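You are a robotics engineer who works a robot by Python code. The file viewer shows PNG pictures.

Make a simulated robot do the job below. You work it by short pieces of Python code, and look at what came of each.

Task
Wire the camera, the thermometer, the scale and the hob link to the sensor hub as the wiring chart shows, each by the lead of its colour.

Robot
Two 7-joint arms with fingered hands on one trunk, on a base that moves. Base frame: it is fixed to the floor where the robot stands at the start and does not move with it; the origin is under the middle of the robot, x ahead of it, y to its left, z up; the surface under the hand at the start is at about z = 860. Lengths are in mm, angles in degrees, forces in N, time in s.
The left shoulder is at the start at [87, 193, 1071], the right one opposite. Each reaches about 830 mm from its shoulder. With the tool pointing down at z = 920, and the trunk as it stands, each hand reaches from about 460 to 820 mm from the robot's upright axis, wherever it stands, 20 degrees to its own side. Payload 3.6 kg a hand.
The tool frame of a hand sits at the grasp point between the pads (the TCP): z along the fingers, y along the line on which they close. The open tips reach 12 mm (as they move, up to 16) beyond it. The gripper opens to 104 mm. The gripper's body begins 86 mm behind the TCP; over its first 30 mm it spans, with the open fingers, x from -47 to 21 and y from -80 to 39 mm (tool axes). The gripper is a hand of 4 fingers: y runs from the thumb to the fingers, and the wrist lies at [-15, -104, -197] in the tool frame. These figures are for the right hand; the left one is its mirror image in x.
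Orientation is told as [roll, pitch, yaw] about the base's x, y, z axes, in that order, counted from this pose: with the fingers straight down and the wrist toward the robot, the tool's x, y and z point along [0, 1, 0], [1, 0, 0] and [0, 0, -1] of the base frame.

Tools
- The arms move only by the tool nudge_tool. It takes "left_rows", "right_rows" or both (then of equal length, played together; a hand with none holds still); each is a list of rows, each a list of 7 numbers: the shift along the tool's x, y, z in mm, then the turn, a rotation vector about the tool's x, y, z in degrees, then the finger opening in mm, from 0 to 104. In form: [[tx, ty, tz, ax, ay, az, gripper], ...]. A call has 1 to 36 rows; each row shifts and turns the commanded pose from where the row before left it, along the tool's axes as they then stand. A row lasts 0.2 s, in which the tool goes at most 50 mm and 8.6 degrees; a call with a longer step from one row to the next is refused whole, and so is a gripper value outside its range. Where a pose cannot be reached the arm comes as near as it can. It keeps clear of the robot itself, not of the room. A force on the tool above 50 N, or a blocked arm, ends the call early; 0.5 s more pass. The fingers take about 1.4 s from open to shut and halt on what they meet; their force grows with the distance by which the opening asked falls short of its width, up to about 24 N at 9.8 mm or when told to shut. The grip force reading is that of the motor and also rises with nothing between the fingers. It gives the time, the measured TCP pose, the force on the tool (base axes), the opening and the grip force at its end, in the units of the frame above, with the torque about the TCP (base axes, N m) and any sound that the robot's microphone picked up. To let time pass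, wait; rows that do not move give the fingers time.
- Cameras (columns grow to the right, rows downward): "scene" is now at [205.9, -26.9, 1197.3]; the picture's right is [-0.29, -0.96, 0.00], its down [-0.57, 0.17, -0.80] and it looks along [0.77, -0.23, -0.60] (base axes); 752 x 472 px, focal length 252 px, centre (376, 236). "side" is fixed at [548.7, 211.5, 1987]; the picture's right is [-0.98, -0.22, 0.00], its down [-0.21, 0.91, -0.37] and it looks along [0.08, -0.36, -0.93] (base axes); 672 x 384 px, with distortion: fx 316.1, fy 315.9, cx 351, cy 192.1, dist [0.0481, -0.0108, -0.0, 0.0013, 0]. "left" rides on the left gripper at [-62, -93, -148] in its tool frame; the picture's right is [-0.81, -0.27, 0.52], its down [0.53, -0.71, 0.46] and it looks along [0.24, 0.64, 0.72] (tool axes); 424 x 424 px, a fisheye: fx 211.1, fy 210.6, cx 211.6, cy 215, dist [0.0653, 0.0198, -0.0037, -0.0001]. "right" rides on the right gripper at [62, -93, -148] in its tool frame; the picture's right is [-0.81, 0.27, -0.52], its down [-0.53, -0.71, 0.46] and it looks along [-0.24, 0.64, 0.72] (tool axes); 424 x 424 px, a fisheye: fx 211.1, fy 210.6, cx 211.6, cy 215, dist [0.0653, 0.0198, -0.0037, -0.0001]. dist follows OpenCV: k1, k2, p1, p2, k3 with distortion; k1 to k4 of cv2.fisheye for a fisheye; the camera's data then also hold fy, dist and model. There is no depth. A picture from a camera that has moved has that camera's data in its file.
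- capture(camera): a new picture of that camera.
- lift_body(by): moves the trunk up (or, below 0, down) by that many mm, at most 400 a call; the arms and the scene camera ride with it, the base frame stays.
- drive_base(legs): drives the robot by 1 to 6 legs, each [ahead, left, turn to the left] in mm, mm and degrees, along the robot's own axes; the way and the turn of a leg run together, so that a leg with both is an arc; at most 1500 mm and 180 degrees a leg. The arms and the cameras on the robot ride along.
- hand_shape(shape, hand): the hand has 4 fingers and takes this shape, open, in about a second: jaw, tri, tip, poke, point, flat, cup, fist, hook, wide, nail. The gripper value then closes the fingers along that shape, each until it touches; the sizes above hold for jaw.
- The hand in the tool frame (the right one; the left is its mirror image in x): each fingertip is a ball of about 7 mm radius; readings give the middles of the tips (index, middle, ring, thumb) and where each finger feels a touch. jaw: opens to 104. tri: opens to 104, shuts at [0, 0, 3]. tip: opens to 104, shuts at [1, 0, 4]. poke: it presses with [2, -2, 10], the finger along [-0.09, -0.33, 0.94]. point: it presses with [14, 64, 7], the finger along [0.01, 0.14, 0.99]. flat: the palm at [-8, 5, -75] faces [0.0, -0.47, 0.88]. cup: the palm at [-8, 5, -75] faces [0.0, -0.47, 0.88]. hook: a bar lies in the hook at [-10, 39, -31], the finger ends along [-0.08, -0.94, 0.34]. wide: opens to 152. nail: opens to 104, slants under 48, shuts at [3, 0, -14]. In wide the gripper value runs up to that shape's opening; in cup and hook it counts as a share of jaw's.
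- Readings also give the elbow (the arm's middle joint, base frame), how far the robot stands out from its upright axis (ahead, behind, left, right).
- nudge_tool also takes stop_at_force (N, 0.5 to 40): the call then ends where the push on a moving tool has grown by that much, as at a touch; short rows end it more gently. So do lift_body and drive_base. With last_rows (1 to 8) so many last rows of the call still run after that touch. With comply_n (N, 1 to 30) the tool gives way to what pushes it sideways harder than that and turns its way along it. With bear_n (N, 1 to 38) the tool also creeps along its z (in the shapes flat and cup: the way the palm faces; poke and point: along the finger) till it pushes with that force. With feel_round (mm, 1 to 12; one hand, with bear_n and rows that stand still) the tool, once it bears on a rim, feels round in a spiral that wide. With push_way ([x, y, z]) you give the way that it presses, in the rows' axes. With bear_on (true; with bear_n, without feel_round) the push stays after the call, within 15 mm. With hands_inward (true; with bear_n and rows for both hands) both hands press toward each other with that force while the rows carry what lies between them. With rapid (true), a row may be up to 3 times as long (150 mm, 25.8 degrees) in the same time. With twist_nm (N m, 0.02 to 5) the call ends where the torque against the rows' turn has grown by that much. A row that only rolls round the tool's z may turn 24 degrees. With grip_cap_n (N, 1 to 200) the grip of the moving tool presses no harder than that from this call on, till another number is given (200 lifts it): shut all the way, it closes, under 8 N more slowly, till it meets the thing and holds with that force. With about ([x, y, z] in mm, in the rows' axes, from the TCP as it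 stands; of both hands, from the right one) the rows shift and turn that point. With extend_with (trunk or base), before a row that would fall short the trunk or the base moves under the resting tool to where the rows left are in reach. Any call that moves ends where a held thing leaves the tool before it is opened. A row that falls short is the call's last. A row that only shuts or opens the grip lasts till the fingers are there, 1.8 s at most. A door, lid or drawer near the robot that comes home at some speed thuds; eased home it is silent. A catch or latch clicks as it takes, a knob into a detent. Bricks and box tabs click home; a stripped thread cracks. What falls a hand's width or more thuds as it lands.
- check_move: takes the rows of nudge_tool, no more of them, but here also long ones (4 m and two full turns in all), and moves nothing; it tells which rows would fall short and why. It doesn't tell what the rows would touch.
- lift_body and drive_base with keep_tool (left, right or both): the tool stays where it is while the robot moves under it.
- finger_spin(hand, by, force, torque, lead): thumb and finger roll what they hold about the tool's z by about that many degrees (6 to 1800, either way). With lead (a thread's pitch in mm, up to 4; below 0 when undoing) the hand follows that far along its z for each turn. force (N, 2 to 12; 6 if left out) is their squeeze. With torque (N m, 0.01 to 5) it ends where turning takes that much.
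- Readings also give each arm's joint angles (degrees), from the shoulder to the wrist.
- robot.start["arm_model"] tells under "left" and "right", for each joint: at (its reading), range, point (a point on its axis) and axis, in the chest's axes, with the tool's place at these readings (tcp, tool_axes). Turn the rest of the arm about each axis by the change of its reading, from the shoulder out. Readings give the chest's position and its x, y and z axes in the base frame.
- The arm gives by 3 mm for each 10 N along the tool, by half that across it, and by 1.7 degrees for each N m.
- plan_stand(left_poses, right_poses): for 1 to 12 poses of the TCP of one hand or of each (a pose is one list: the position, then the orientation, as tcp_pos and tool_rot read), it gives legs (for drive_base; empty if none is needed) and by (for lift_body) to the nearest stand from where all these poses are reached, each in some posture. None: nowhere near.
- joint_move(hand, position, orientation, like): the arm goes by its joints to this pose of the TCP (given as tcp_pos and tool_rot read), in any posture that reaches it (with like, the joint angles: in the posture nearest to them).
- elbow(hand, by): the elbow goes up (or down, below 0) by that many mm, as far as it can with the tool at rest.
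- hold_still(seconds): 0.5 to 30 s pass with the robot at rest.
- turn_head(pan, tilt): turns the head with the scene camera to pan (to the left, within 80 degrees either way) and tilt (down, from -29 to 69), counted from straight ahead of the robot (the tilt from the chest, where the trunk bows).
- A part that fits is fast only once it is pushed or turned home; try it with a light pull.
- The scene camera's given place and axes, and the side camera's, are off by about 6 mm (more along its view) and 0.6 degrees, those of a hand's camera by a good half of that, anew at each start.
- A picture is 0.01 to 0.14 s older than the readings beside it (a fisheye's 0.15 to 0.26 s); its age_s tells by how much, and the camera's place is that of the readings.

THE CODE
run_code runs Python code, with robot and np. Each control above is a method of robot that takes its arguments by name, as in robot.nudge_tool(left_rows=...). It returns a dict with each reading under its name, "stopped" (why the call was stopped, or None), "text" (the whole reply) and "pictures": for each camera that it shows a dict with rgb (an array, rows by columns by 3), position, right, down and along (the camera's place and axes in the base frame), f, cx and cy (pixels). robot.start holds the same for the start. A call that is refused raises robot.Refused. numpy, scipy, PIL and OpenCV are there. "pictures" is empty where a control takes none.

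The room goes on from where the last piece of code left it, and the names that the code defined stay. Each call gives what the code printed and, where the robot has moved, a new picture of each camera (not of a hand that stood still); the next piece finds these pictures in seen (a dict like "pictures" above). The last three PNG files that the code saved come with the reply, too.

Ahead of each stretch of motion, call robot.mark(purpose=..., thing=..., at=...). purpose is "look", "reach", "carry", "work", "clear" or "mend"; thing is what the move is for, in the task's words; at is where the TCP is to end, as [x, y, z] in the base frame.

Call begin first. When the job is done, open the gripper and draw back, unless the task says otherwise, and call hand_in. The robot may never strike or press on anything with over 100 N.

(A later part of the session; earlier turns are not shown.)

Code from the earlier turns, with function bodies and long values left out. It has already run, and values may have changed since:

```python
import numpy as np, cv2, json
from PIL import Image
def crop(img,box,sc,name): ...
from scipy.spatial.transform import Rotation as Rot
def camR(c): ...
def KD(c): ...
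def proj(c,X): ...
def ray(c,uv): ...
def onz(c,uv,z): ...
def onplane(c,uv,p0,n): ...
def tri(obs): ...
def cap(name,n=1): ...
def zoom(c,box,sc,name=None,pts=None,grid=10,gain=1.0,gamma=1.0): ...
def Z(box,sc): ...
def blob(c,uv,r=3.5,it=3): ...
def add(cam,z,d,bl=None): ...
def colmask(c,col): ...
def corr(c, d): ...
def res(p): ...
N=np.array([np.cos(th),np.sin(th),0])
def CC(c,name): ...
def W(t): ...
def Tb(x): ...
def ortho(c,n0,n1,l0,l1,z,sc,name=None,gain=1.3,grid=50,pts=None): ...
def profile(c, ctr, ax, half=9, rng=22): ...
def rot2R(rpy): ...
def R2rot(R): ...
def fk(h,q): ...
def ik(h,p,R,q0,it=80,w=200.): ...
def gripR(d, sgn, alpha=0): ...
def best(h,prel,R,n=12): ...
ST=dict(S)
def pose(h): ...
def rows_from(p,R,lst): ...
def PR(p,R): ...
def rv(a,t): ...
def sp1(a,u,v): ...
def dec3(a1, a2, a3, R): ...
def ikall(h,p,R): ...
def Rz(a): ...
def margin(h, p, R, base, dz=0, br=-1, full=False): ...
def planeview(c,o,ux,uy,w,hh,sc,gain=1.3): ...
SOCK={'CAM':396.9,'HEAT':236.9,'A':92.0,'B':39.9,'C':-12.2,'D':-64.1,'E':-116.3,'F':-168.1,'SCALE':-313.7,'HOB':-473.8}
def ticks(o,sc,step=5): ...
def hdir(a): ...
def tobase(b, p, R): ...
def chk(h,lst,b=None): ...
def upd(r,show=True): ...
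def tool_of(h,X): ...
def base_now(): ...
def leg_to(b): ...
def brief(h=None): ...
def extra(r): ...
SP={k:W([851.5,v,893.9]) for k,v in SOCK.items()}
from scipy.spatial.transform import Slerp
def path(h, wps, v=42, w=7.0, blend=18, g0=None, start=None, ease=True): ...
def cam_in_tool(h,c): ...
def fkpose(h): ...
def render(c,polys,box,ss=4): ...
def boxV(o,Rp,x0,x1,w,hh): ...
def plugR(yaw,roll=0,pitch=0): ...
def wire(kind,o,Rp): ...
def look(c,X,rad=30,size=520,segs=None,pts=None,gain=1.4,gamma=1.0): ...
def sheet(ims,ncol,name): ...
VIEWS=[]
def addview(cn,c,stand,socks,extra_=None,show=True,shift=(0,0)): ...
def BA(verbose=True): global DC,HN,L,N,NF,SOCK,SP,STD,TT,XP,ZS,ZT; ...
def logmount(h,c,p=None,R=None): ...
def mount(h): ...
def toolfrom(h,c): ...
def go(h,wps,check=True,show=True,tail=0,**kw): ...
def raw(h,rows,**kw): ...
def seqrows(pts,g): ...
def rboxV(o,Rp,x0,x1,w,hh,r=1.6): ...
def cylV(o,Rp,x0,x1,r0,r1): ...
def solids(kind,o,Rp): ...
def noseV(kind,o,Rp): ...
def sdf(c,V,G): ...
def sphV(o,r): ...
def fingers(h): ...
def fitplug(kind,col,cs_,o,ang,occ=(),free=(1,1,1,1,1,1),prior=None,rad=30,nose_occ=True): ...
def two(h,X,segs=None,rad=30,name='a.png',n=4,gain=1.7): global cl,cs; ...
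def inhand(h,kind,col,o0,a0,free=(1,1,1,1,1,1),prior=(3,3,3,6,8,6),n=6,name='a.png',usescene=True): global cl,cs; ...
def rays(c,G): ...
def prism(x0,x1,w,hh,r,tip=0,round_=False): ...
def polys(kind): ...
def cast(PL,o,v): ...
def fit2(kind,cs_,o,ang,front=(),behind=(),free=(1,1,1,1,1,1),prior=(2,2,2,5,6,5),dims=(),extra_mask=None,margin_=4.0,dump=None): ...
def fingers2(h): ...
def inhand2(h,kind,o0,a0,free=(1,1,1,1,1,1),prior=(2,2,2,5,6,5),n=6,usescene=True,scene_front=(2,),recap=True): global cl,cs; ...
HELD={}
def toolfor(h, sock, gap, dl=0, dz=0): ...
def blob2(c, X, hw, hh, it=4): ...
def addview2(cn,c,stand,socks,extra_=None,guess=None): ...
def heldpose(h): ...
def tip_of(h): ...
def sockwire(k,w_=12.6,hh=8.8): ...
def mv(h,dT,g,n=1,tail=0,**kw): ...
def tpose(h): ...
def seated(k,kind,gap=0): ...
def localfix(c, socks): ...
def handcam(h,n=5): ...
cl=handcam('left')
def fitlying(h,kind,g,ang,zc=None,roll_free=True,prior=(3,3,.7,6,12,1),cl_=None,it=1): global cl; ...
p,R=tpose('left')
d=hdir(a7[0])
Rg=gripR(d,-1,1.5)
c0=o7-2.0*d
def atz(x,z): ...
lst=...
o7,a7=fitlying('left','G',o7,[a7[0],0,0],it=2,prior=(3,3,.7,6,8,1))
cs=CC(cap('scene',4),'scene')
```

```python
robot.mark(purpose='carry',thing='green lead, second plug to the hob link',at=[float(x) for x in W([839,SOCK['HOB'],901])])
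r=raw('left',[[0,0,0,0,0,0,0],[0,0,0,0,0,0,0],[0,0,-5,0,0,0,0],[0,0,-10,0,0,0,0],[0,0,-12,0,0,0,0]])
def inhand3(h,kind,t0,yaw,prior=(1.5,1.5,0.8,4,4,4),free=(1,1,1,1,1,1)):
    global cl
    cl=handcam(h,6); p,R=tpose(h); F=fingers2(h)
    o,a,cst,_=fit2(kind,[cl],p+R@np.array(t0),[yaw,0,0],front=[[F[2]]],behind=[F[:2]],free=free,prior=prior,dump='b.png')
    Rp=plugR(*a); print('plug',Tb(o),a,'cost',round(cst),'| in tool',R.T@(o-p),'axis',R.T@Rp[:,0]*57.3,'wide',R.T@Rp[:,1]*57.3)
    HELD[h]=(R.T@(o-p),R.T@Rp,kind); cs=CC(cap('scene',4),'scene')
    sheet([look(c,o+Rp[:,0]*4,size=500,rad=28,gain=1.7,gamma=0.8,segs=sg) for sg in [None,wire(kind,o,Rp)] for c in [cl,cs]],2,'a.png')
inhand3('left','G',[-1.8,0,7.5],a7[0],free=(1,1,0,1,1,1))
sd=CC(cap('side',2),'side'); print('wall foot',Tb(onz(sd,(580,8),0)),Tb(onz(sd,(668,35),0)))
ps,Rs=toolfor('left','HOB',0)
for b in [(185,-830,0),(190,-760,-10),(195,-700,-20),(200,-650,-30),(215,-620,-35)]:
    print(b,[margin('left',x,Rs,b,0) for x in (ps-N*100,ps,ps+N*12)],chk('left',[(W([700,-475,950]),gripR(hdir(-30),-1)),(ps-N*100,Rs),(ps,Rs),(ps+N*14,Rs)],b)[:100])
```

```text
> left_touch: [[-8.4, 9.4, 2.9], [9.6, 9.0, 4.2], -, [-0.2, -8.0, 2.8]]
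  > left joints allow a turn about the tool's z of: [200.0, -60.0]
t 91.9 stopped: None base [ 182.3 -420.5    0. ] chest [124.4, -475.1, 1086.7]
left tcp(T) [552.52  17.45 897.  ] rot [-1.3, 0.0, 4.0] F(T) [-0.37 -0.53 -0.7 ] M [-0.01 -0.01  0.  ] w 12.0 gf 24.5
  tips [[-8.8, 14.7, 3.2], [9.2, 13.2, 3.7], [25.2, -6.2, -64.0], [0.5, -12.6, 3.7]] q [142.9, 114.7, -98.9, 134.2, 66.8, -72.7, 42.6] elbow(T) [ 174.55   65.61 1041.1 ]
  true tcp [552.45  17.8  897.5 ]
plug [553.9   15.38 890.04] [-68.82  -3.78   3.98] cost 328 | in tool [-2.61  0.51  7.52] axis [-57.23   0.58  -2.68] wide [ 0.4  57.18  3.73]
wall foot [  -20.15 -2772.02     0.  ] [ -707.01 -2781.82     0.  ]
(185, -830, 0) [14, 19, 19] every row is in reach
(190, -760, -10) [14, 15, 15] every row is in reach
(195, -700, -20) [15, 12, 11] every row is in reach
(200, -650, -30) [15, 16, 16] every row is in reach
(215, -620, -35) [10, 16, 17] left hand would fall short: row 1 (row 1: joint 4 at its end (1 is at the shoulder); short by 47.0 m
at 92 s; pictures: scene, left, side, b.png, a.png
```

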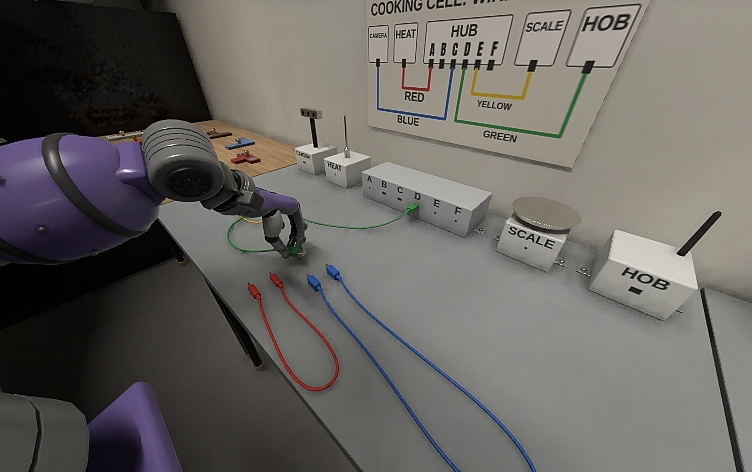

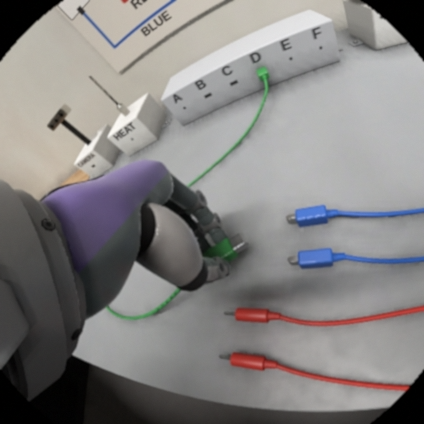

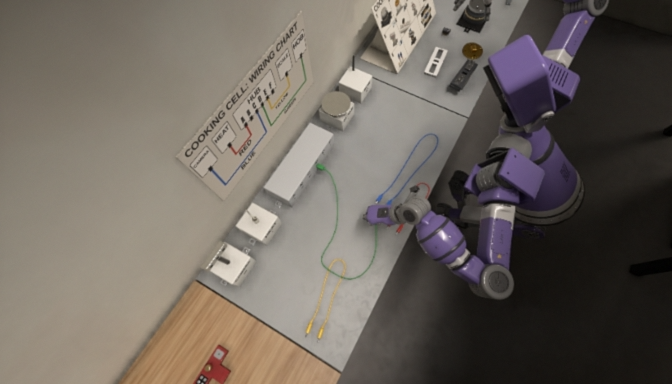

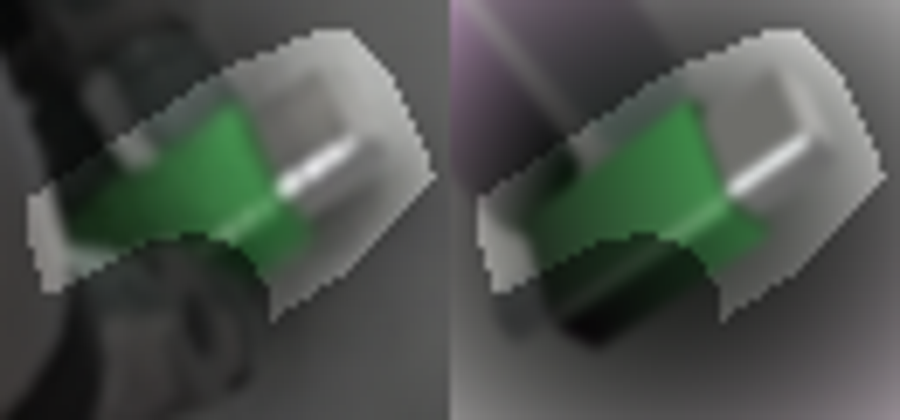

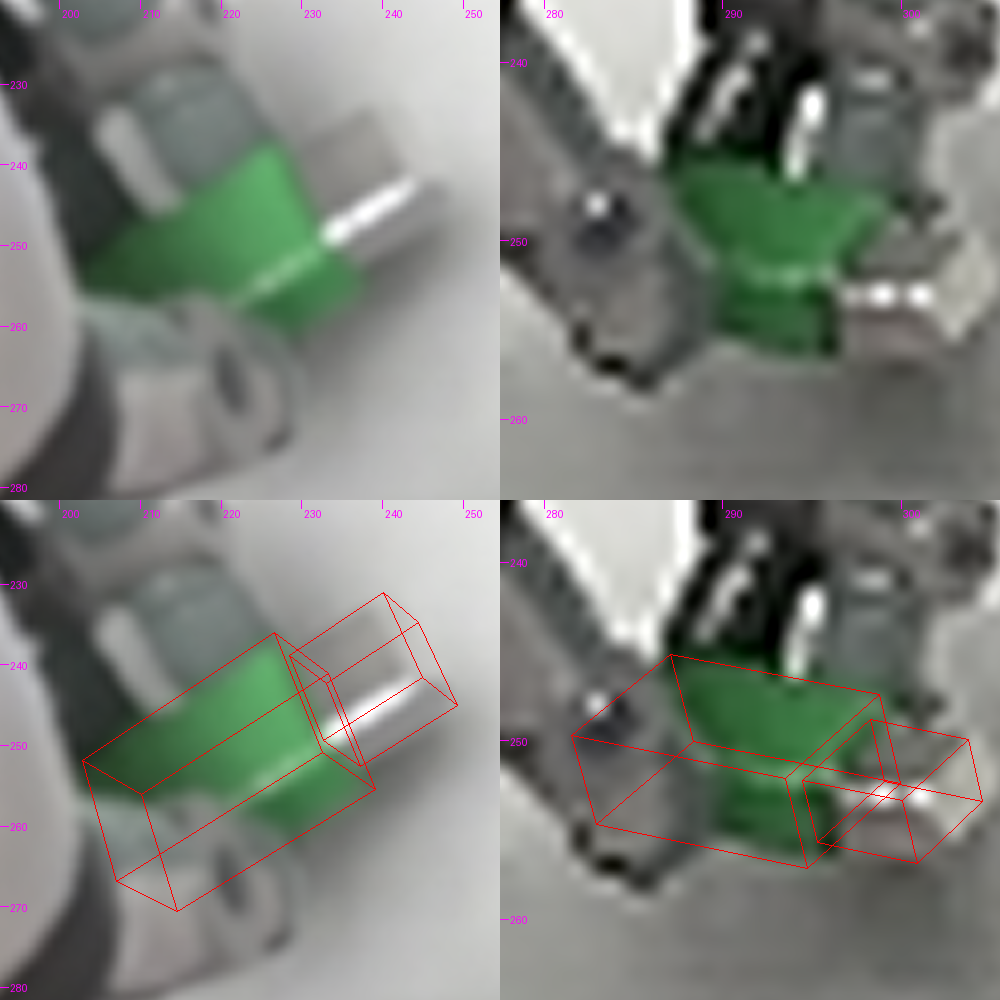

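```python
HELD['left']=(np.array([-2.0,0.3,8.8]),(Rot.from_rotvec(np.radians([-1.5,0,-1.8])).as_matrix()@gripR(N,-1).T@plugR(0)),'G')
print(HELD['left'][1],R2rot(toolfor('left','HOB',0)[1]))
p,R=tpose('left'); Rs=toolfor('left','HOB',0)[1]
print(Tb(np.degrees(Rot.from_matrix(Rs@gripR(N,-1).T).as_rotvec())))
```

```text
[[-1.    0.03 -0.  ]
 [ 0.03  1.   -0.03]
 [-0.   -0.03 -1.  ]] [-0.02  1.5  71.69]
[-1.5  0.  -1.8]
at 92 s; pictures: none, as the robot has not moved
```

```python
Rs=Rot.from_rotvec(np.radians(W([1.8,0,1.8]))).as_matrix()@gripR(N,-1)
HELD['left']=(np.array([-2.0,0.3,8.8]),Rs.T@plugR(0),'G')
r=go('left',[(W([680,-10,960]),gripR(hdir(-45),-1),0),(W([725,-66,945]),gripR(hdir(-15),-1),0)],v=40,blend=25)
lg=leg_to((183,-830,0)); print(lg)
r=upd(robot.drive_base(legs=[lg]),False); extra(r); brief()
l8=cap('left',8); s8=cap('scene',6)
zoom(CC(l8,'left'),(180,60,424,324),4,'a.png',gain=1.3,pts=proj(CC(l8,'left'),list(SP.values())),grid=20)
```

```text
> left_touch: [[-8.8, 9.9, 2.7], [8.4, 9.5, 3.4], -, [0.6, -7.9, 2.7]]
  > left joints allow a turn about the tool's z of: [200.0, -90.0]
t 94.4 stopped: None base [ 182.3 -420.5    0. ] chest [123.3, -474.0, 1091.4]
left tcp(T) [726.77 -67.22 945.8 ] rot [-0.3, 0.2, 58.4] F(T) [ 1.01  0.82 -1.  ] M [ 0.02 -0.02 -0.03] w 12.1 gf 23.8
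  tips [[-8.8, 14.7, 3.2], [9.2, 13.2, 3.7], [25.4, -4.3, -64.5], [0.0, -12.2, 2.5]] q [136.7, 57.1, -95.9, 101.8, 64.2, -110.0, 112.6] elbow(T) [ 462.1    16.72 1121.9 ]
  true tcp [726.45 -67.4  945.36] err [ 1.45 -1.4   0.36] rot err [-0.27 -0.18 -0.06]
[0.6250198262888896, -409.4796545132259, -0.011478517808146904]
  > left_touch: [[-8.0, 9.5, 3.6], [9.2, 9.0, 4.2], -, [0.6, -7.7, 3.2]]
t 98.4 stopped: None base [ 183.2 -829.3   -0.4] chest [3.7, -866.9, 1090.9]
left tcp(T) [ 723.84 -477.78  945.6 ] rot [-0.2, 0.2, 58.2] F(T) [ 0.16  0.15 -0.2 ] M [ 0.01 -0.02  0.03] w 11.4 gf 23.6
  tips [[-8.0, 14.1, 3.9], [9.8, 12.9, 3.8], [25.4, -4.3, -64.5], [-1.4, -13.3, 3.0]] q [136.7, 57.1, -95.9, 101.8, 64.2, -110.0, 112.5] elbow(T) [ 462.04 -392.26 1121.3 ]
right tcp(T) [  594.11 -1169.27  1152.9 ] rot [0.0, 0.0, -16.8] F(T) [-0.1  -0.03  0.4 ] M [ 0.05 -0.02  0.02] w 103.8 gf 0.1
  tips [[5.4, 57.6, 3.6], [-11.4, 59.1, 4.8], [-28.1, 58.5, 0.0], [0.6, -59.6, 2.1]] q [44.8, 111.7, 28.6, 111.8, 108.5, -83.7, 30.9] elbow(T) [  265.98 -1307.53  1211.8 ]
at 99 s; pictures: scene, right, left, side, a.png
```

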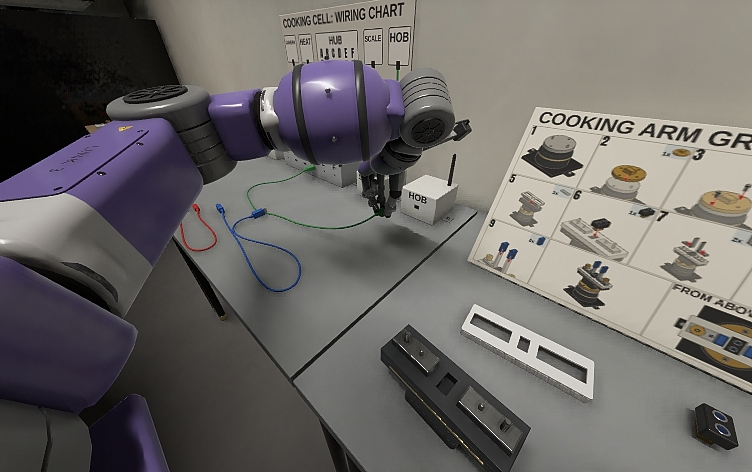

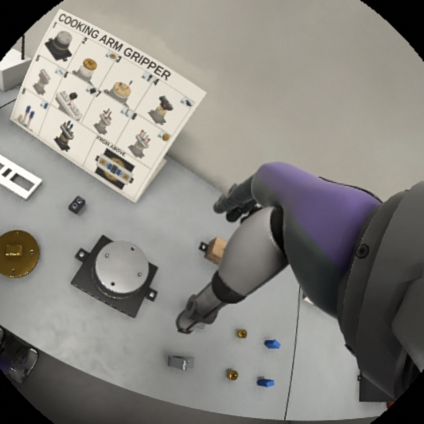

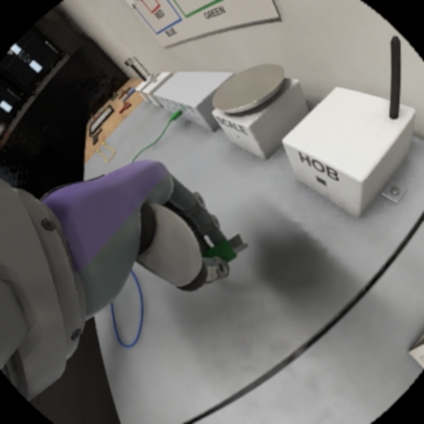

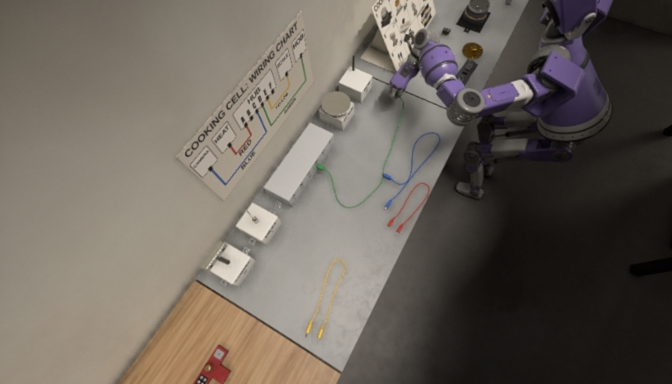

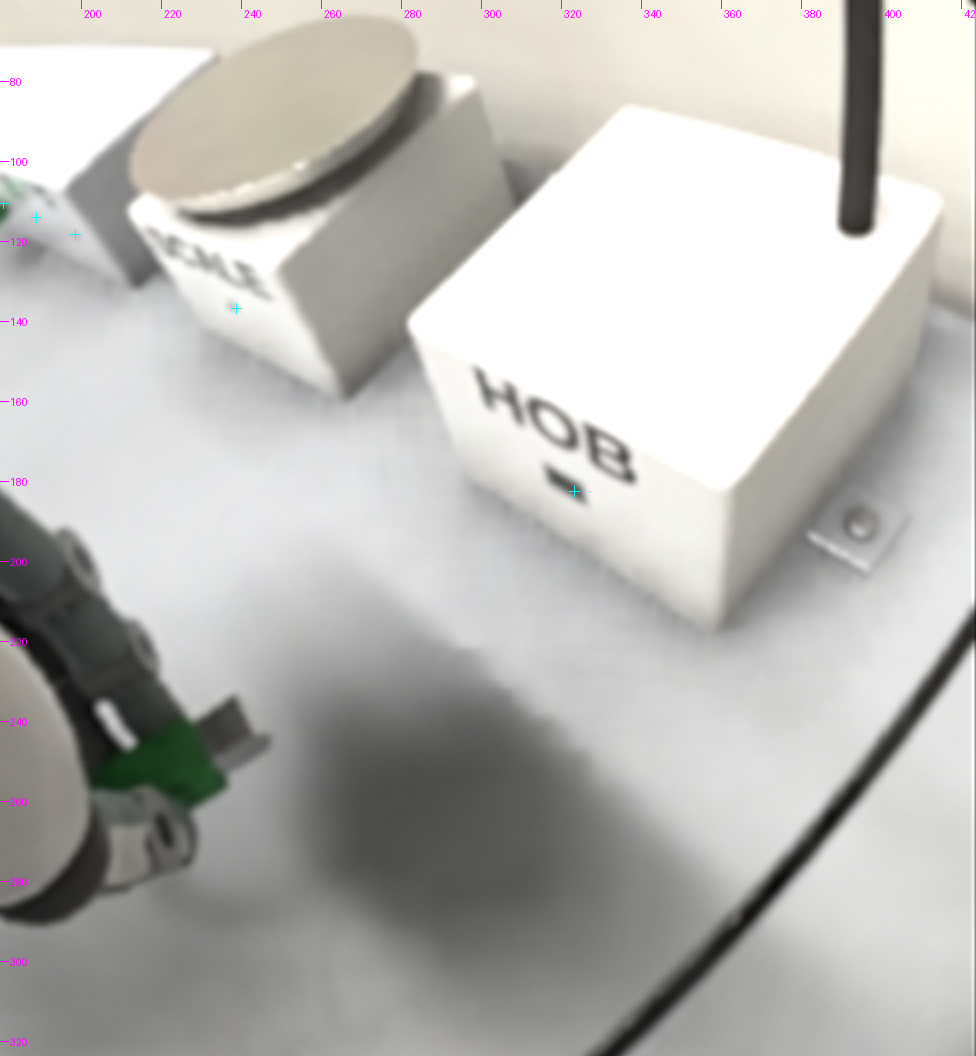

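```python
import inspect,time
cl=handcam('left',6); cs=CC(cap('scene',4),'scene')
for c,nm in[(cl,'left'),(cs,'scene')]:
    for k in ['HOB','SCALE']:
        u=proj(c,SP[k])[0]
        X0=onplane(c,u+([-2.2,-1.8] if nm=='left' and k=='HOB' else 0),SP[k],N)
        b=np.array(blob2(c,X0,7 if k=='SCALE' else 11,8.5))
        print(nm,k,u,b-u,'on face',Tb(onplane(c,b,SP[k],N)-SP[k]))
o,Rp,kind=heldpose('left')
sheet([look(c,SP['HOB'],size=600,rad=70,gain=1.5,gamma=0.8,segs=sockwire('HOB')) for c in [cl,cs]]+[look(c,o,size=600,rad=40,gain=1.5,gamma=0.8,segs=wire(kind,o,Rp)) for c in [cl,cs]],2,'a.png')
Image.fromarray(np.clip(cs['rgb'],0,255).astype(np.uint8)).resize((1504,944),Image.BICUBIC).save('b.png')
print([ (v['cam'],v['stand'],list(v['obs'])[:4]) for v in VIEWS])
```

```text
left HOB [323.25 181.32] [-2.43 -0.75] on face [-0.    3.63 -1.47]
left SCALE [238.76 136.05] [-1.07  0.08] on face [-0.    4.46 -1.96]
scene HOB [417.23 206.98] [-1.   -0.37] on face [ 0.    2.93 -0.06]
scene SCALE [369.15 188.21] [-1.3  -0.42] on face [ 0.    5.   -0.26]
[('scene', 0, ['sCAM', 'sHEAT', 'sA', 'sB']), ('side', None, ['hubTLF', 'hubTLB', 'heatTLF', 'heatTRF']), ('left', 0, ['sCAM', 'sHEAT', 'sA', 'sB']), ('right', 0, ['sCAM', 'sHEAT', 'sA', 'sB']), ('scene', 1, ['sCAM', 'sHEAT', 'sA', 'sB']), ('scene', 1, ['sHEAT', 'sA', 'sB', 'sC']), ('left', 1, ['sA', 'sB', 'sC', 'sD']), ('left', 1, ['sB', 'sC', 'sD', 'sE']), ('scene', 1, ['sD', 'sE', 'sF', 'sSCALE']), ('left', 1, ['sA', 'sB', 'sC', 'sD'])]
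at 99 s; pictures: a.png, b.png
```

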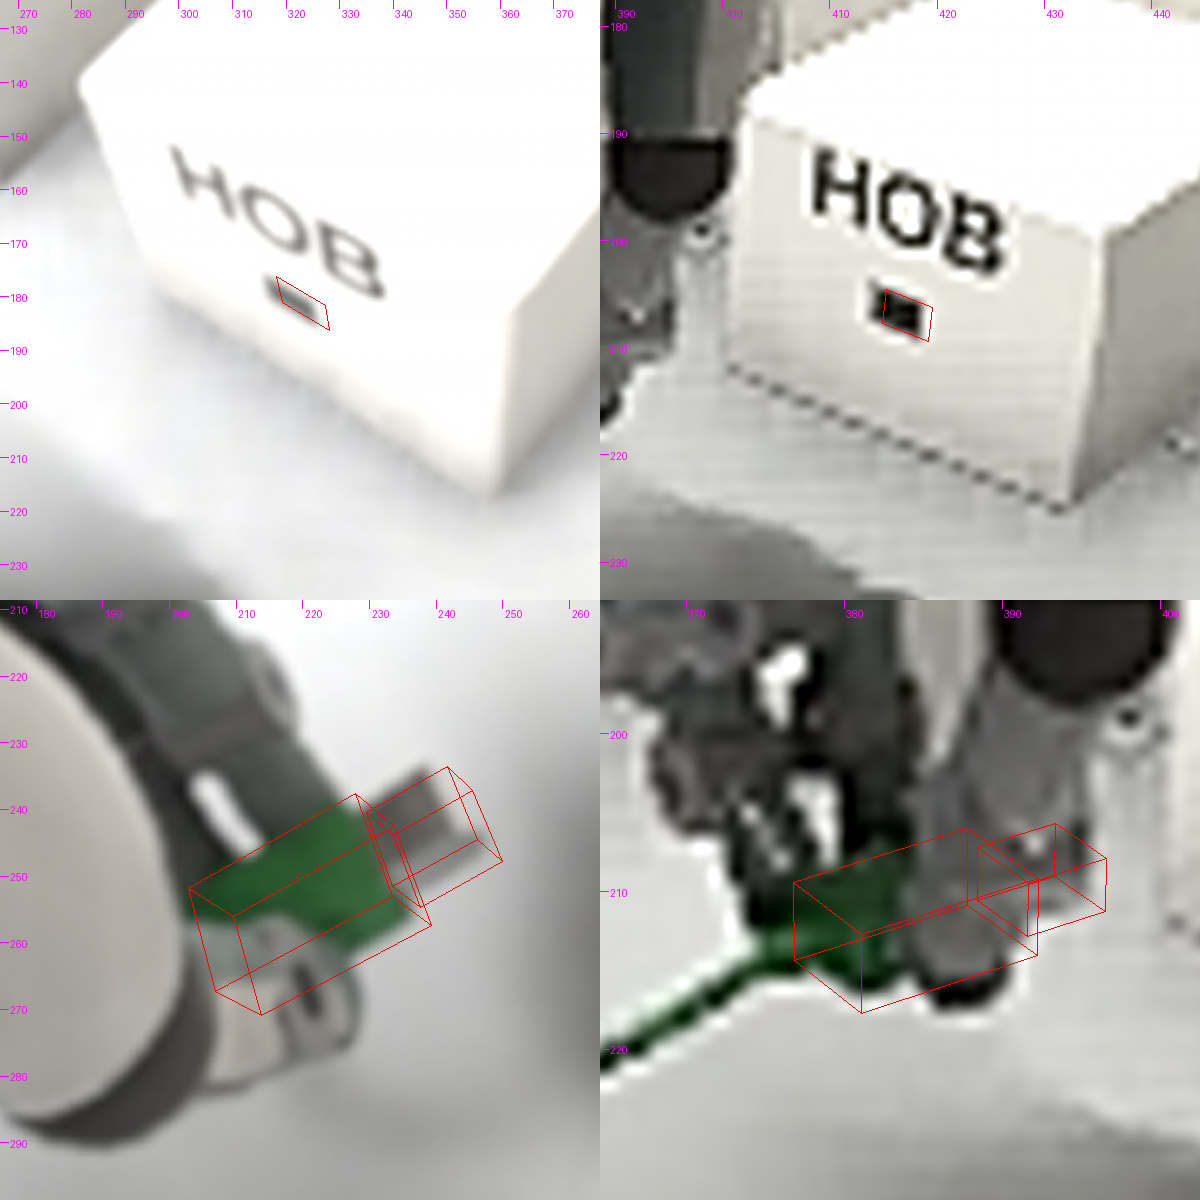

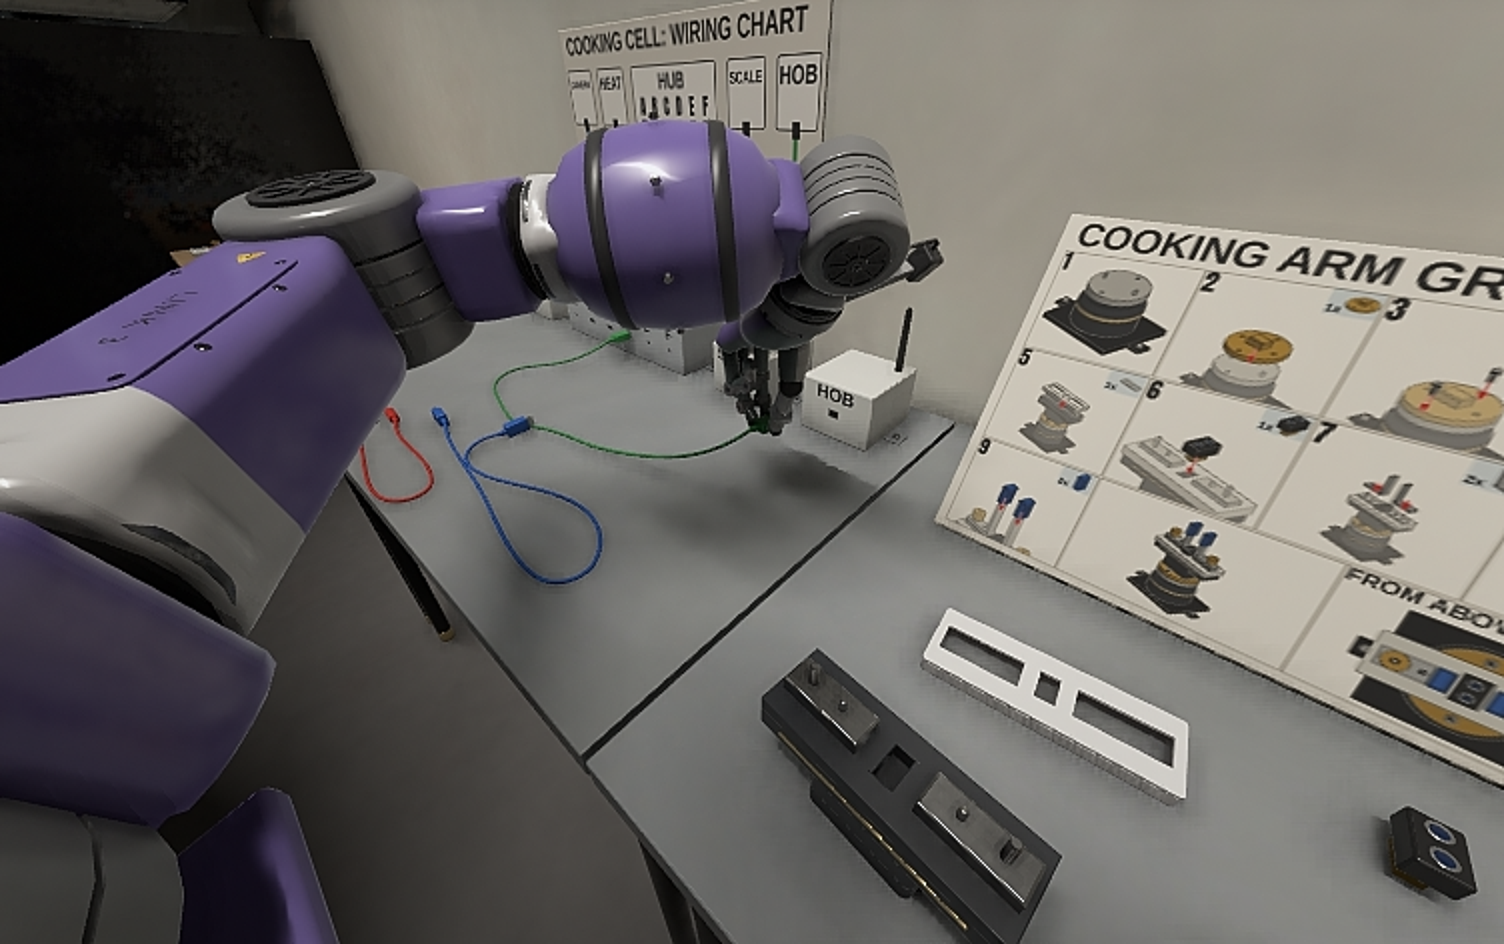

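```python
l9=cap('left',6); s9=cap('scene',4)
p,R=tpose('left'); t,Rm=mount('left'); l9['position']=p+R@t; M=(R@Rm).T; l9['right'],l9['down'],l9['along']=M
addview2('left',l9,2,['HOB','SCALE'],guess={'HOB':np.array([320.8,180.6])})
addview2('scene',s9,2,['HOB'])
BA()
cl=handcam('left',6); cs=CC(cap('scene',4),'scene')
for c,nm in[(cl,'left'),(cs,'scene')]:
    for k in ['HOB','SCALE']:
        u=proj(c,SP[k])[0]
        b=np.array(blob2(c,SP[k],7 if k=='SCALE' else 11,8.5))
        print(nm,k,u,b-u,'on face',Tb(onplane(c,b,SP[k],N)-SP[k]))
H0=HELD['left']
inhand3('left','G',H0[0],-15)
print(H0,HELD['left'])
```

```text
HOB [-2.44 -0.75] SCALE [-1.08  0.08] 
HOB [-1.   -0.37] 
rms 0.5068109062283914 zs,zt,ztable,head,nface [894.23 931.22 860.06 -16.57 854.78]
{'CAM': 398.1, 'HEAT': 238.1, 'A': 92.9, 'B': 41.0, 'C': -11.0, 'D': -63.0, 'E': -115.2, 'F': -167.0, 'SCALE': -312.2, 'HOB': -472.3}
[[ 3.9   0.83 19.17  0.44  0.1   0.03]
 [-0.73 -1.67  0.55  0.19  0.06  0.25]
 [-0.42  1.93  3.14 -0.01 -0.18  0.23]
 [ 1.7  -0.27 -0.79  0.11  0.04  0.17]]
view noise [0.42 0.22 0.7  0.07 0.02 0.07] stands [ 0.02  0.23 -0.01  0.03  0.08  0.02 -0.06 -0.35 -0.01]
left HOB [321.3  180.78] [-0.49 -0.21] on face [ 0.    0.71 -0.16]
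left SCALE [237.88 136.  ] [-0.2   0.14] on face [ 0.    1.14 -0.77]
scene HOB [416.42 206.76] [-0.19 -0.15] on face [-0.    0.58  0.2 ]
scene SCALE [368.63 188.09] [-0.79 -0.3 ] on face [ 0.    3.04 -0.04]
plug [ 726.23 -474.96  936.9 ] [-12.54  -0.34  -2.01] cost 417 | in tool [-0.36  1.27  8.67] axis [-57.19   2.66   2.24] wide [ 2.67 57.24  0.12]
(array([-2. ,  0.3,  8.8]), array([[-1.  , -0.03, -0.  ],
       [-0.03,  1.  ,  0.03],
       [-0.  ,  0.03, -1.  ]]), 'G') (array([-0.36,  1.27,  8.67]), array([[-1.  ,  0.05, -0.04],
       [ 0.05,  1.  ,  0.  ],
       [ 0.04,  0.  , -1.  ]]), 'G')
at 99 s; pictures: b.png, a.png
```

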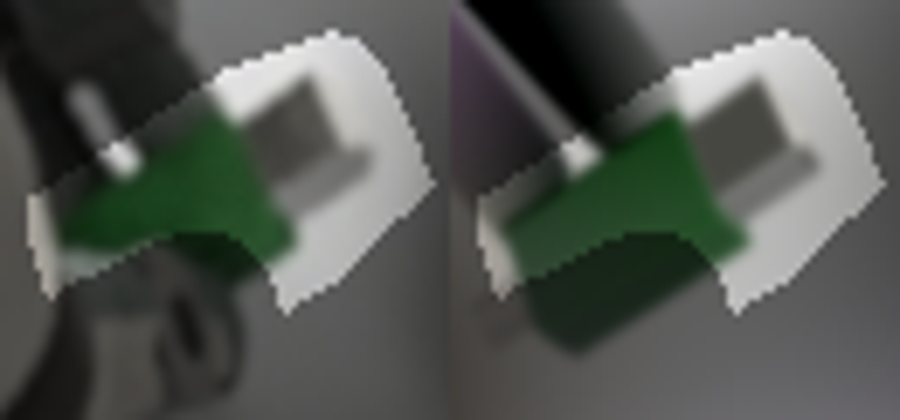

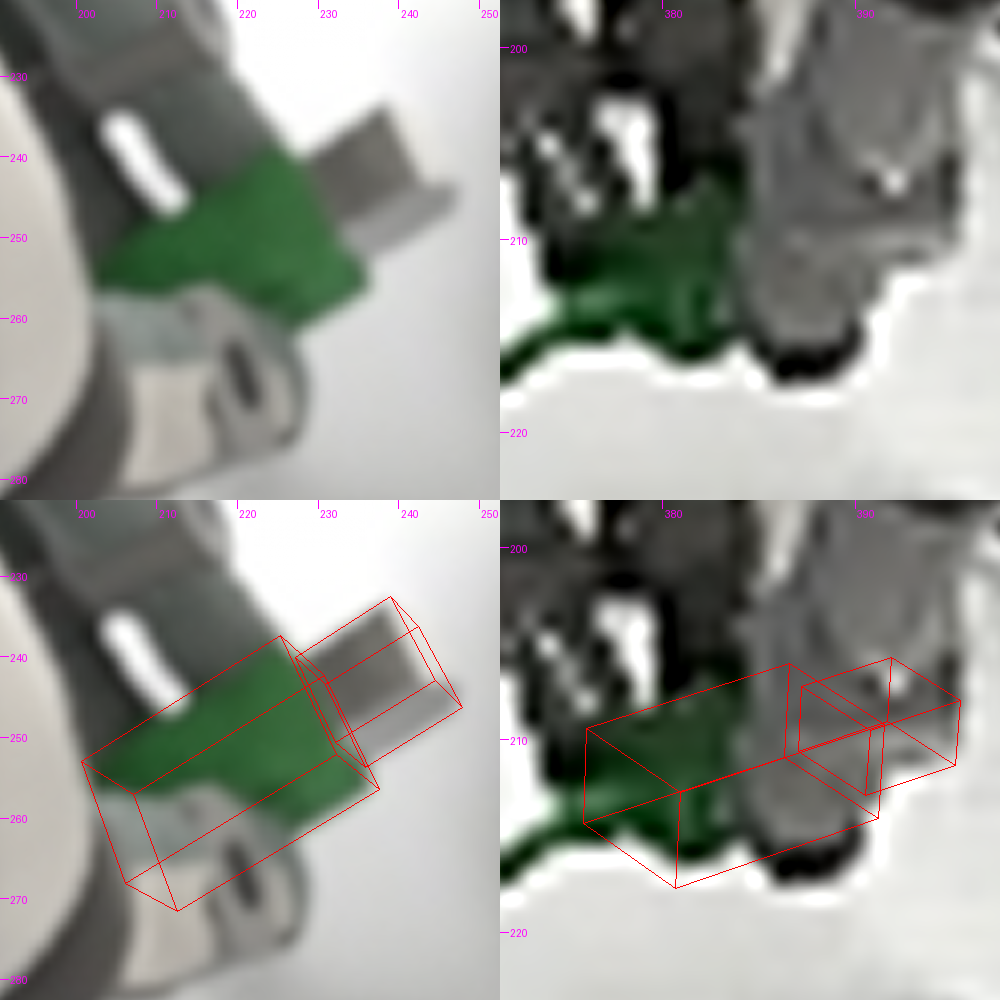

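```python
t,Rr,_=HELD['left']
Rm_=Rot.from_matrix(np.array([Rr,Rr,H0[1]])).mean().as_matrix()
HELD['left']=((2*t+H0[0])/3,Rm_,'G')
p1,R1=toolfor('left','HOB',30,dl=0.5,dz=10); p2,R2=toolfor('left','HOB',8,dl=0.5)
print(Tb(p1),Tb(p2),Tb(R2[:,0]*57.3),Tb(R2[:,2]*57.3))
robot.mark(purpose='carry',thing='green lead to the hob link',at=[float(x) for x in toolfor('left','HOB',-12)[0]])
r=go('left',[(p1,R1,0),(p2,R2,0)])
if r:
    cl=handcam('left',6); cs=CC(cap('scene',4),'scene')
    o,Rp,kind=heldpose('left'); print(Tb(tip_of('left')-SP['HOB']))
    sheet([look(c,SP['HOB']-N*15,size=560,rad=35,gain=1.3,gamma=0.8,segs=sg) for sg in [None,sockwire('HOB')+wire(kind,o,Rp)] for c in [cl,cs]],2,'a.png')
```

```text
[ 797.73 -472.84  912.91] [ 819.73 -472.84  902.91] [-57.27   1.19  -1.48] [  1.5    0.7  -57.28]
  > left_touch: [[-6.7, 9.8, 4.2], [8.8, 9.1, 3.9], -, [1.8, -7.8, 2.8]]
  > left joints allow a turn about the tool's z of: [160.0, -30.0]
t 100.1 stopped: None base [ 184.  -829.    -0.3] chest [7.2, -866.1, 1083.4]
left tcp(T) [ 819.2  -472.91  903.6 ] rot [-1.5, -1.0, 72.1] F(T) [ 0.58  0.17 -0.2 ] M [ 0.03 -0.02  0.03] w 11.4 gf 24.1
  tips [[-8.0, 14.1, 3.9], [9.8, 12.9, 3.8], [25.4, -4.3, -64.5], [-1.4, -13.3, 3.0]] q [133.4, 38.3, -101.7, 67.8, 64.3, -103.1, 114.7] elbow(T) [ 531.47 -468.07 1108.  ]
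  true tcp [ 820.23 -473.05  903.37] err [ 0.5  -0.21  0.45] rot err [ 0.19 -0.09 -0.13]
[-7.48  0.26  0.5 ]
at 100 s; pictures: scene, left, side, a.png
```

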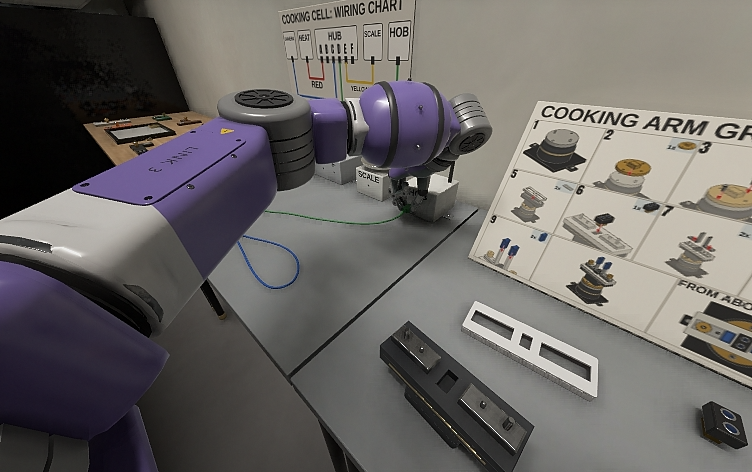

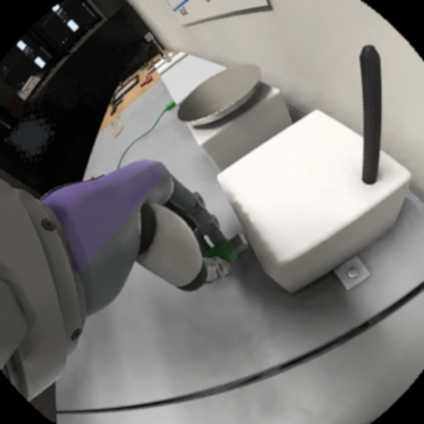

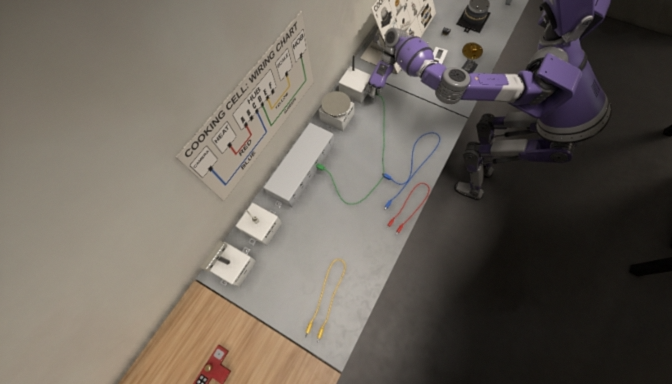

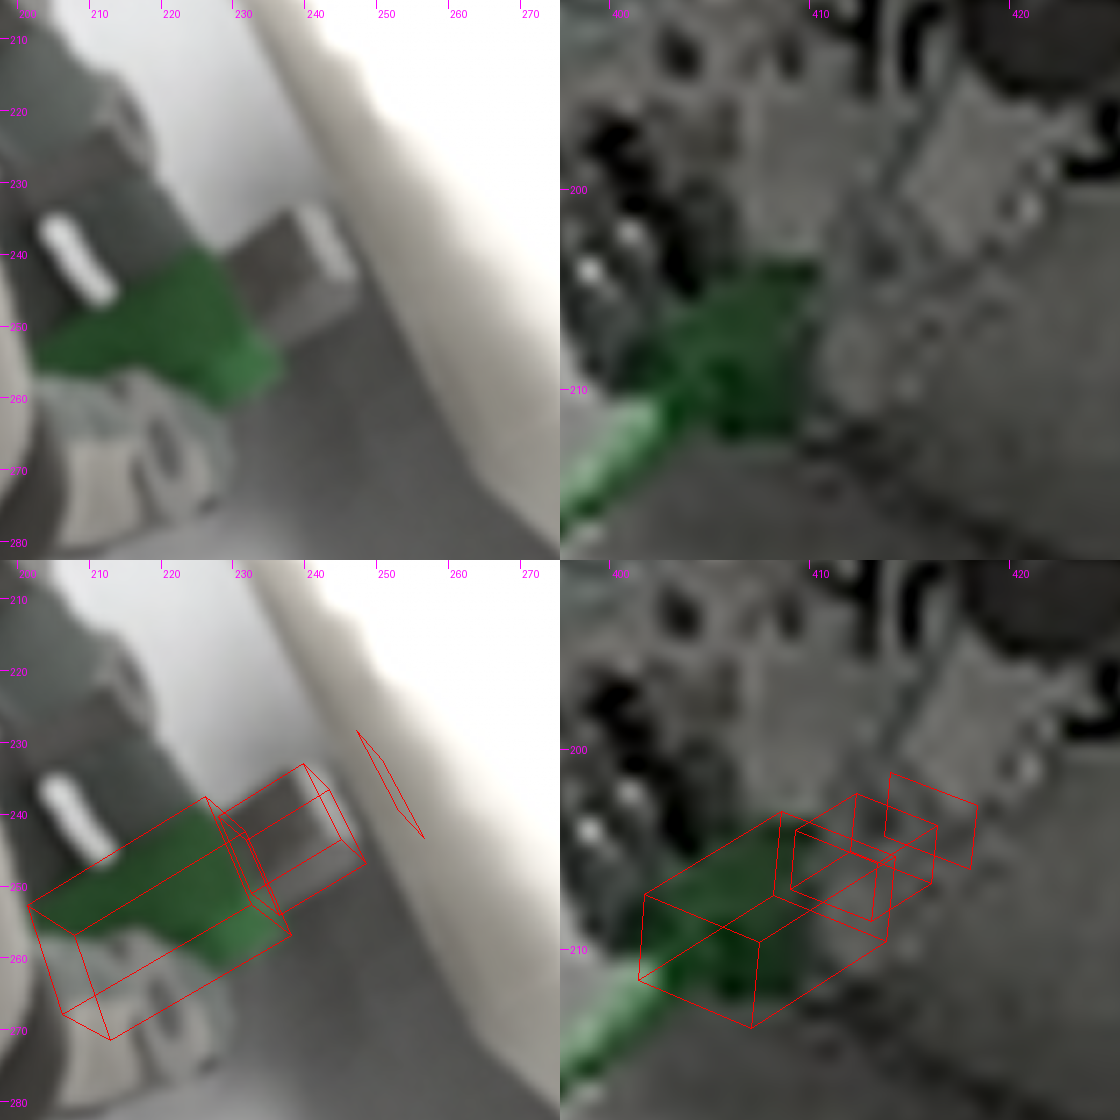

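```python
robot.mark(purpose='work',thing='green plug into the hob link socket',at=[float(x) for x in toolfor('left','HOB',-12)[0]])
p2,R2=toolfor('left','HOB',1.5,dl=0.5)
r=go('left',[(p2,R2,0)],v=5,show=False)
p,R=tpose('left'); print(Tb(tip_of('left')-SP['HOB']),Tb(ST['left_wrist_force']))
r=raw('left',[[0]*7]*3,bear_n=15,feel_round=3,push_way=[float(x) for x in R.T@N])
print(Tb(tip_of('left')-SP['HOB']),Tb(tpose('left')[0]-SP['HOB']))
cl=handcam('left',6); cs=CC(cap('scene',4),'scene')
o,Rp,kind=heldpose('left')
sheet([look(c,SP['HOB']-N*10,size=560,rad=35,gain=1.5,gamma=0.8,segs=sg) for sg in [None,sockwire('HOB')+wire(kind,o,Rp)] for c in [cl,cs]],2,'a.png')
```

```text
[-2.05 -0.21 -1.16] [-0.22  0.04 -0.2 ]
  > left_mean force: [-4.37, 1.52, -0.05]
  > left_touch: [[-7.6, 7.5, 2.5], [10.7, 8.4, 3.9], -, [2.5, -9.4, 2.2]]
  > right_mean force: [0.02, -0.05, -0.04]
  > left joints allow a turn about the tool's z of: [150.0, -20.0]
  > the left tool went since the first touch: [5.7, 1.3, -0.2]
  > stopped in row 3 (left hand): it sank and bears again, or is held from two sides; the commanded pose is now the measured one
t 105.9 stopped: stopped in row 3 (left hand): it sank and bears again, or is held from two sides; the commanded pose is now the measured one base [ 184.1 -828.9   -0.4] chest [5.5, -866.9, 1082.6]
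left tcp(T) [ 838.52 -470.18  902.8 ] rot [0.1, -0.4, 72.8] F(T) [-8.94 -0.47  0.9 ] M [0.02 0.03 0.01] w 12.0 gf 23.6
  tips [[-7.2, 11.8, 2.8], [9.8, 12.9, 3.8], [25.4, -4.3, -64.5], [3.5, -13.9, 1.7]] q [132.0, 33.0, -100.9, 56.3, 64.1, -101.9, 108.8] elbow(T) [ 545.27 -490.25 1105.2 ]
  true tcp [ 838.47 -470.13  902.71]
[10.48  3.41 -0.99] [-16.3    2.17   8.47]
at 106 s; pictures: scene, left, side, a.png
```

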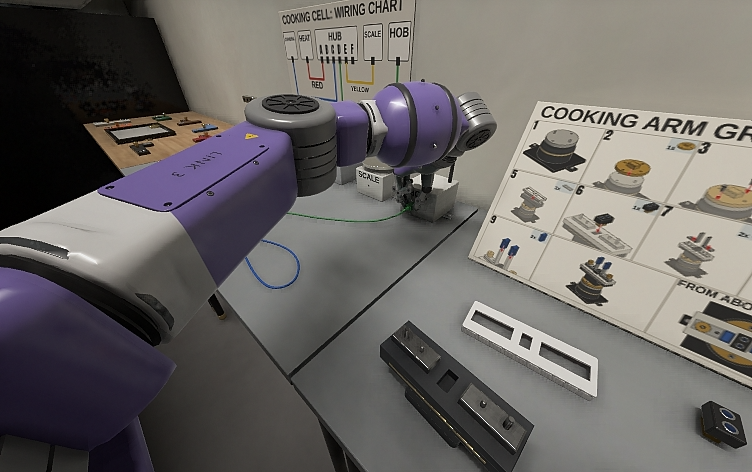

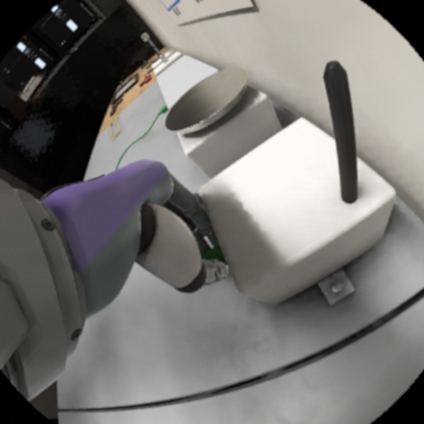

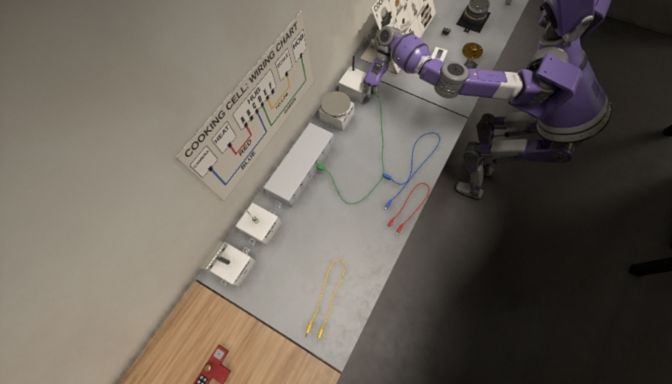

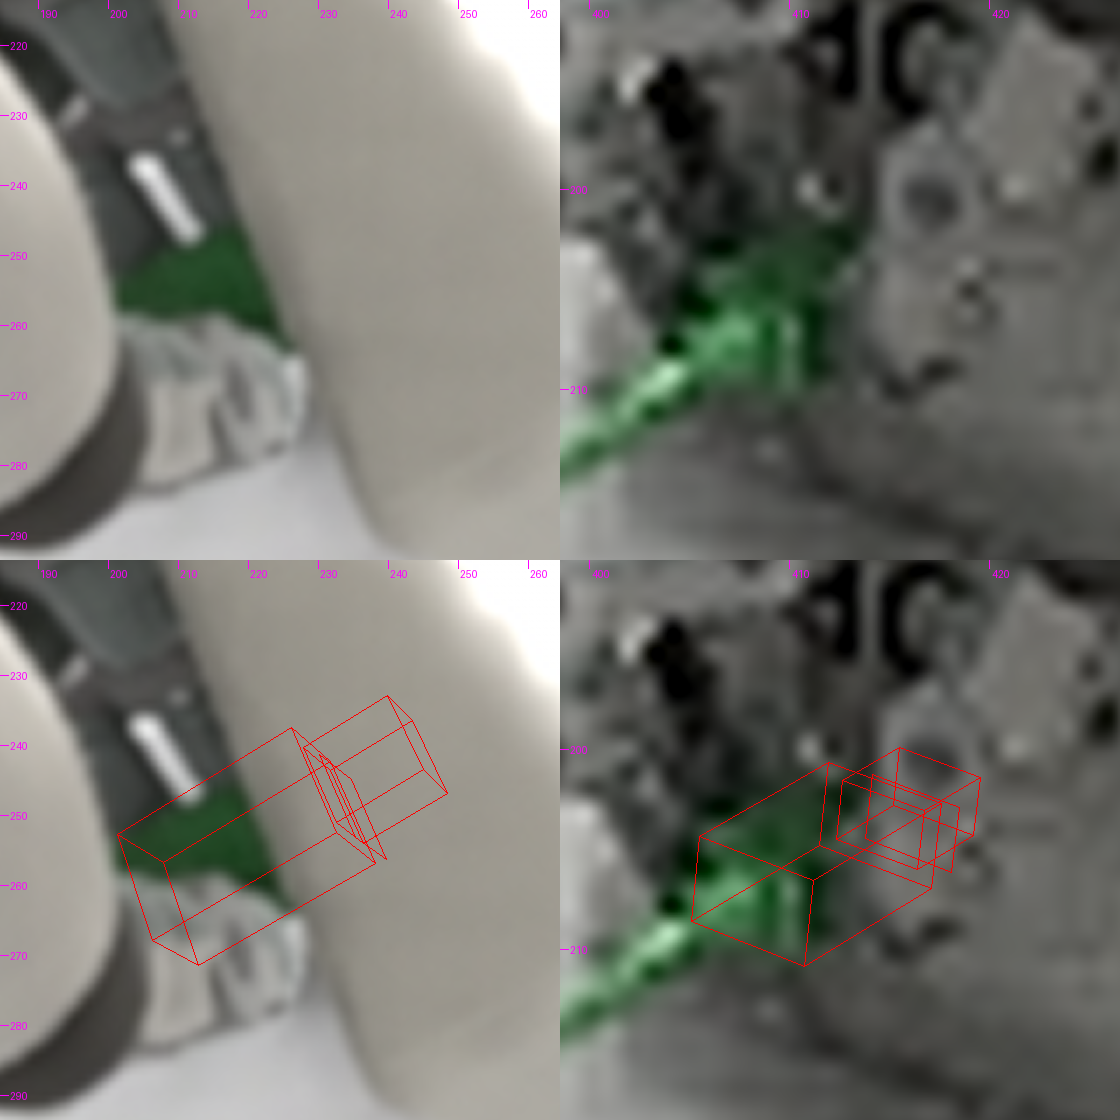

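```python
p,R=tpose('left'); print(Tb(p))
print(robot.start['arm_model']['left'].keys() if isinstance(robot.start['arm_model']['left'],dict) else '')
am=robot.start['arm_model']['left']
try: print([j['range'] for j in am['joints']])
except Exception as e: print(am)
for al in [8,12,15,18,22]:
    Rg=gripR(N,-1,al); pg=SP['HOB']-N*19-Rg[:,2]*3.5
    t,Rm=mount('left')
    print(al,Tb(pg),'cam',Tb(pg+Rg@t-SP['HOB']),chk('left',[(pg,Rg)]),margin('left',pg,Rg,base_now()))
```

```text
[ 838.47 -470.13  902.71]
dict_keys(['at', 'range', 'point', 'axis', 'slides', 'tcp', 'tool_axes'])
{'at': [155.11, 23.09, -62.8, 95.87, 86.52, -115.17, 70.68], 'range': [[-66.0, 170.0], [-23.0, 147.0], [-147.0, 147.0], [2.0, 144.0], [-164.0, 164.0], [-115.0, 115.0], [-172.0, 172.0]], 'point': [[20.0, 124.6, 0.0], [20.0, 192.6, 0.0], [56.2, 229.3, 78.1], [133.0, 291.1, 275.2], [115.2, 221.3, 339.7], [55.3, 54.1, 422.1], [107.3, 54.1, 404.4]], 'axis': [[0.0, -1.0, 0.0], [-0.9071, 0.0, 0.4209], [-0.3871, -0.3922, -0.8345], [0.8822, -0.4205, -0.2117], [0.3061, 0.854, -0.4208], [-0.3034, -0.3314, -0.8933], [-0.9469, -0.0001, 0.3217]], 'slides': [False, False, False, False, False, False, False], 'tcp': [252.6, 39.1, 317.8], 'tool_axes': [[-0.0003, 1.0, -0.0006], [0.8267, 0.0006, 0.5626], [0.5626, -0.0003, -0.8267]]}
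8 [ 835.29 -472.31  897.7 ] cam [ 21.45 -92.18 158.56] every row is in reach 23
12 [ 835.05 -472.31  897.66] cam [ 10.29 -92.18 161.  ] every row is in reach 25
15 [ 834.87 -472.31  897.62] cam [  1.83 -92.18 162.31] every row is in reach 25
18 [ 834.69 -472.31  897.56] cam [ -6.7  -92.18 163.18] every row is in reach 26
22 [ 834.47 -472.31  897.48] cam [-18.11 -92.18 163.64] every row is in reach 27
at 106 s; pictures: scene, side
```

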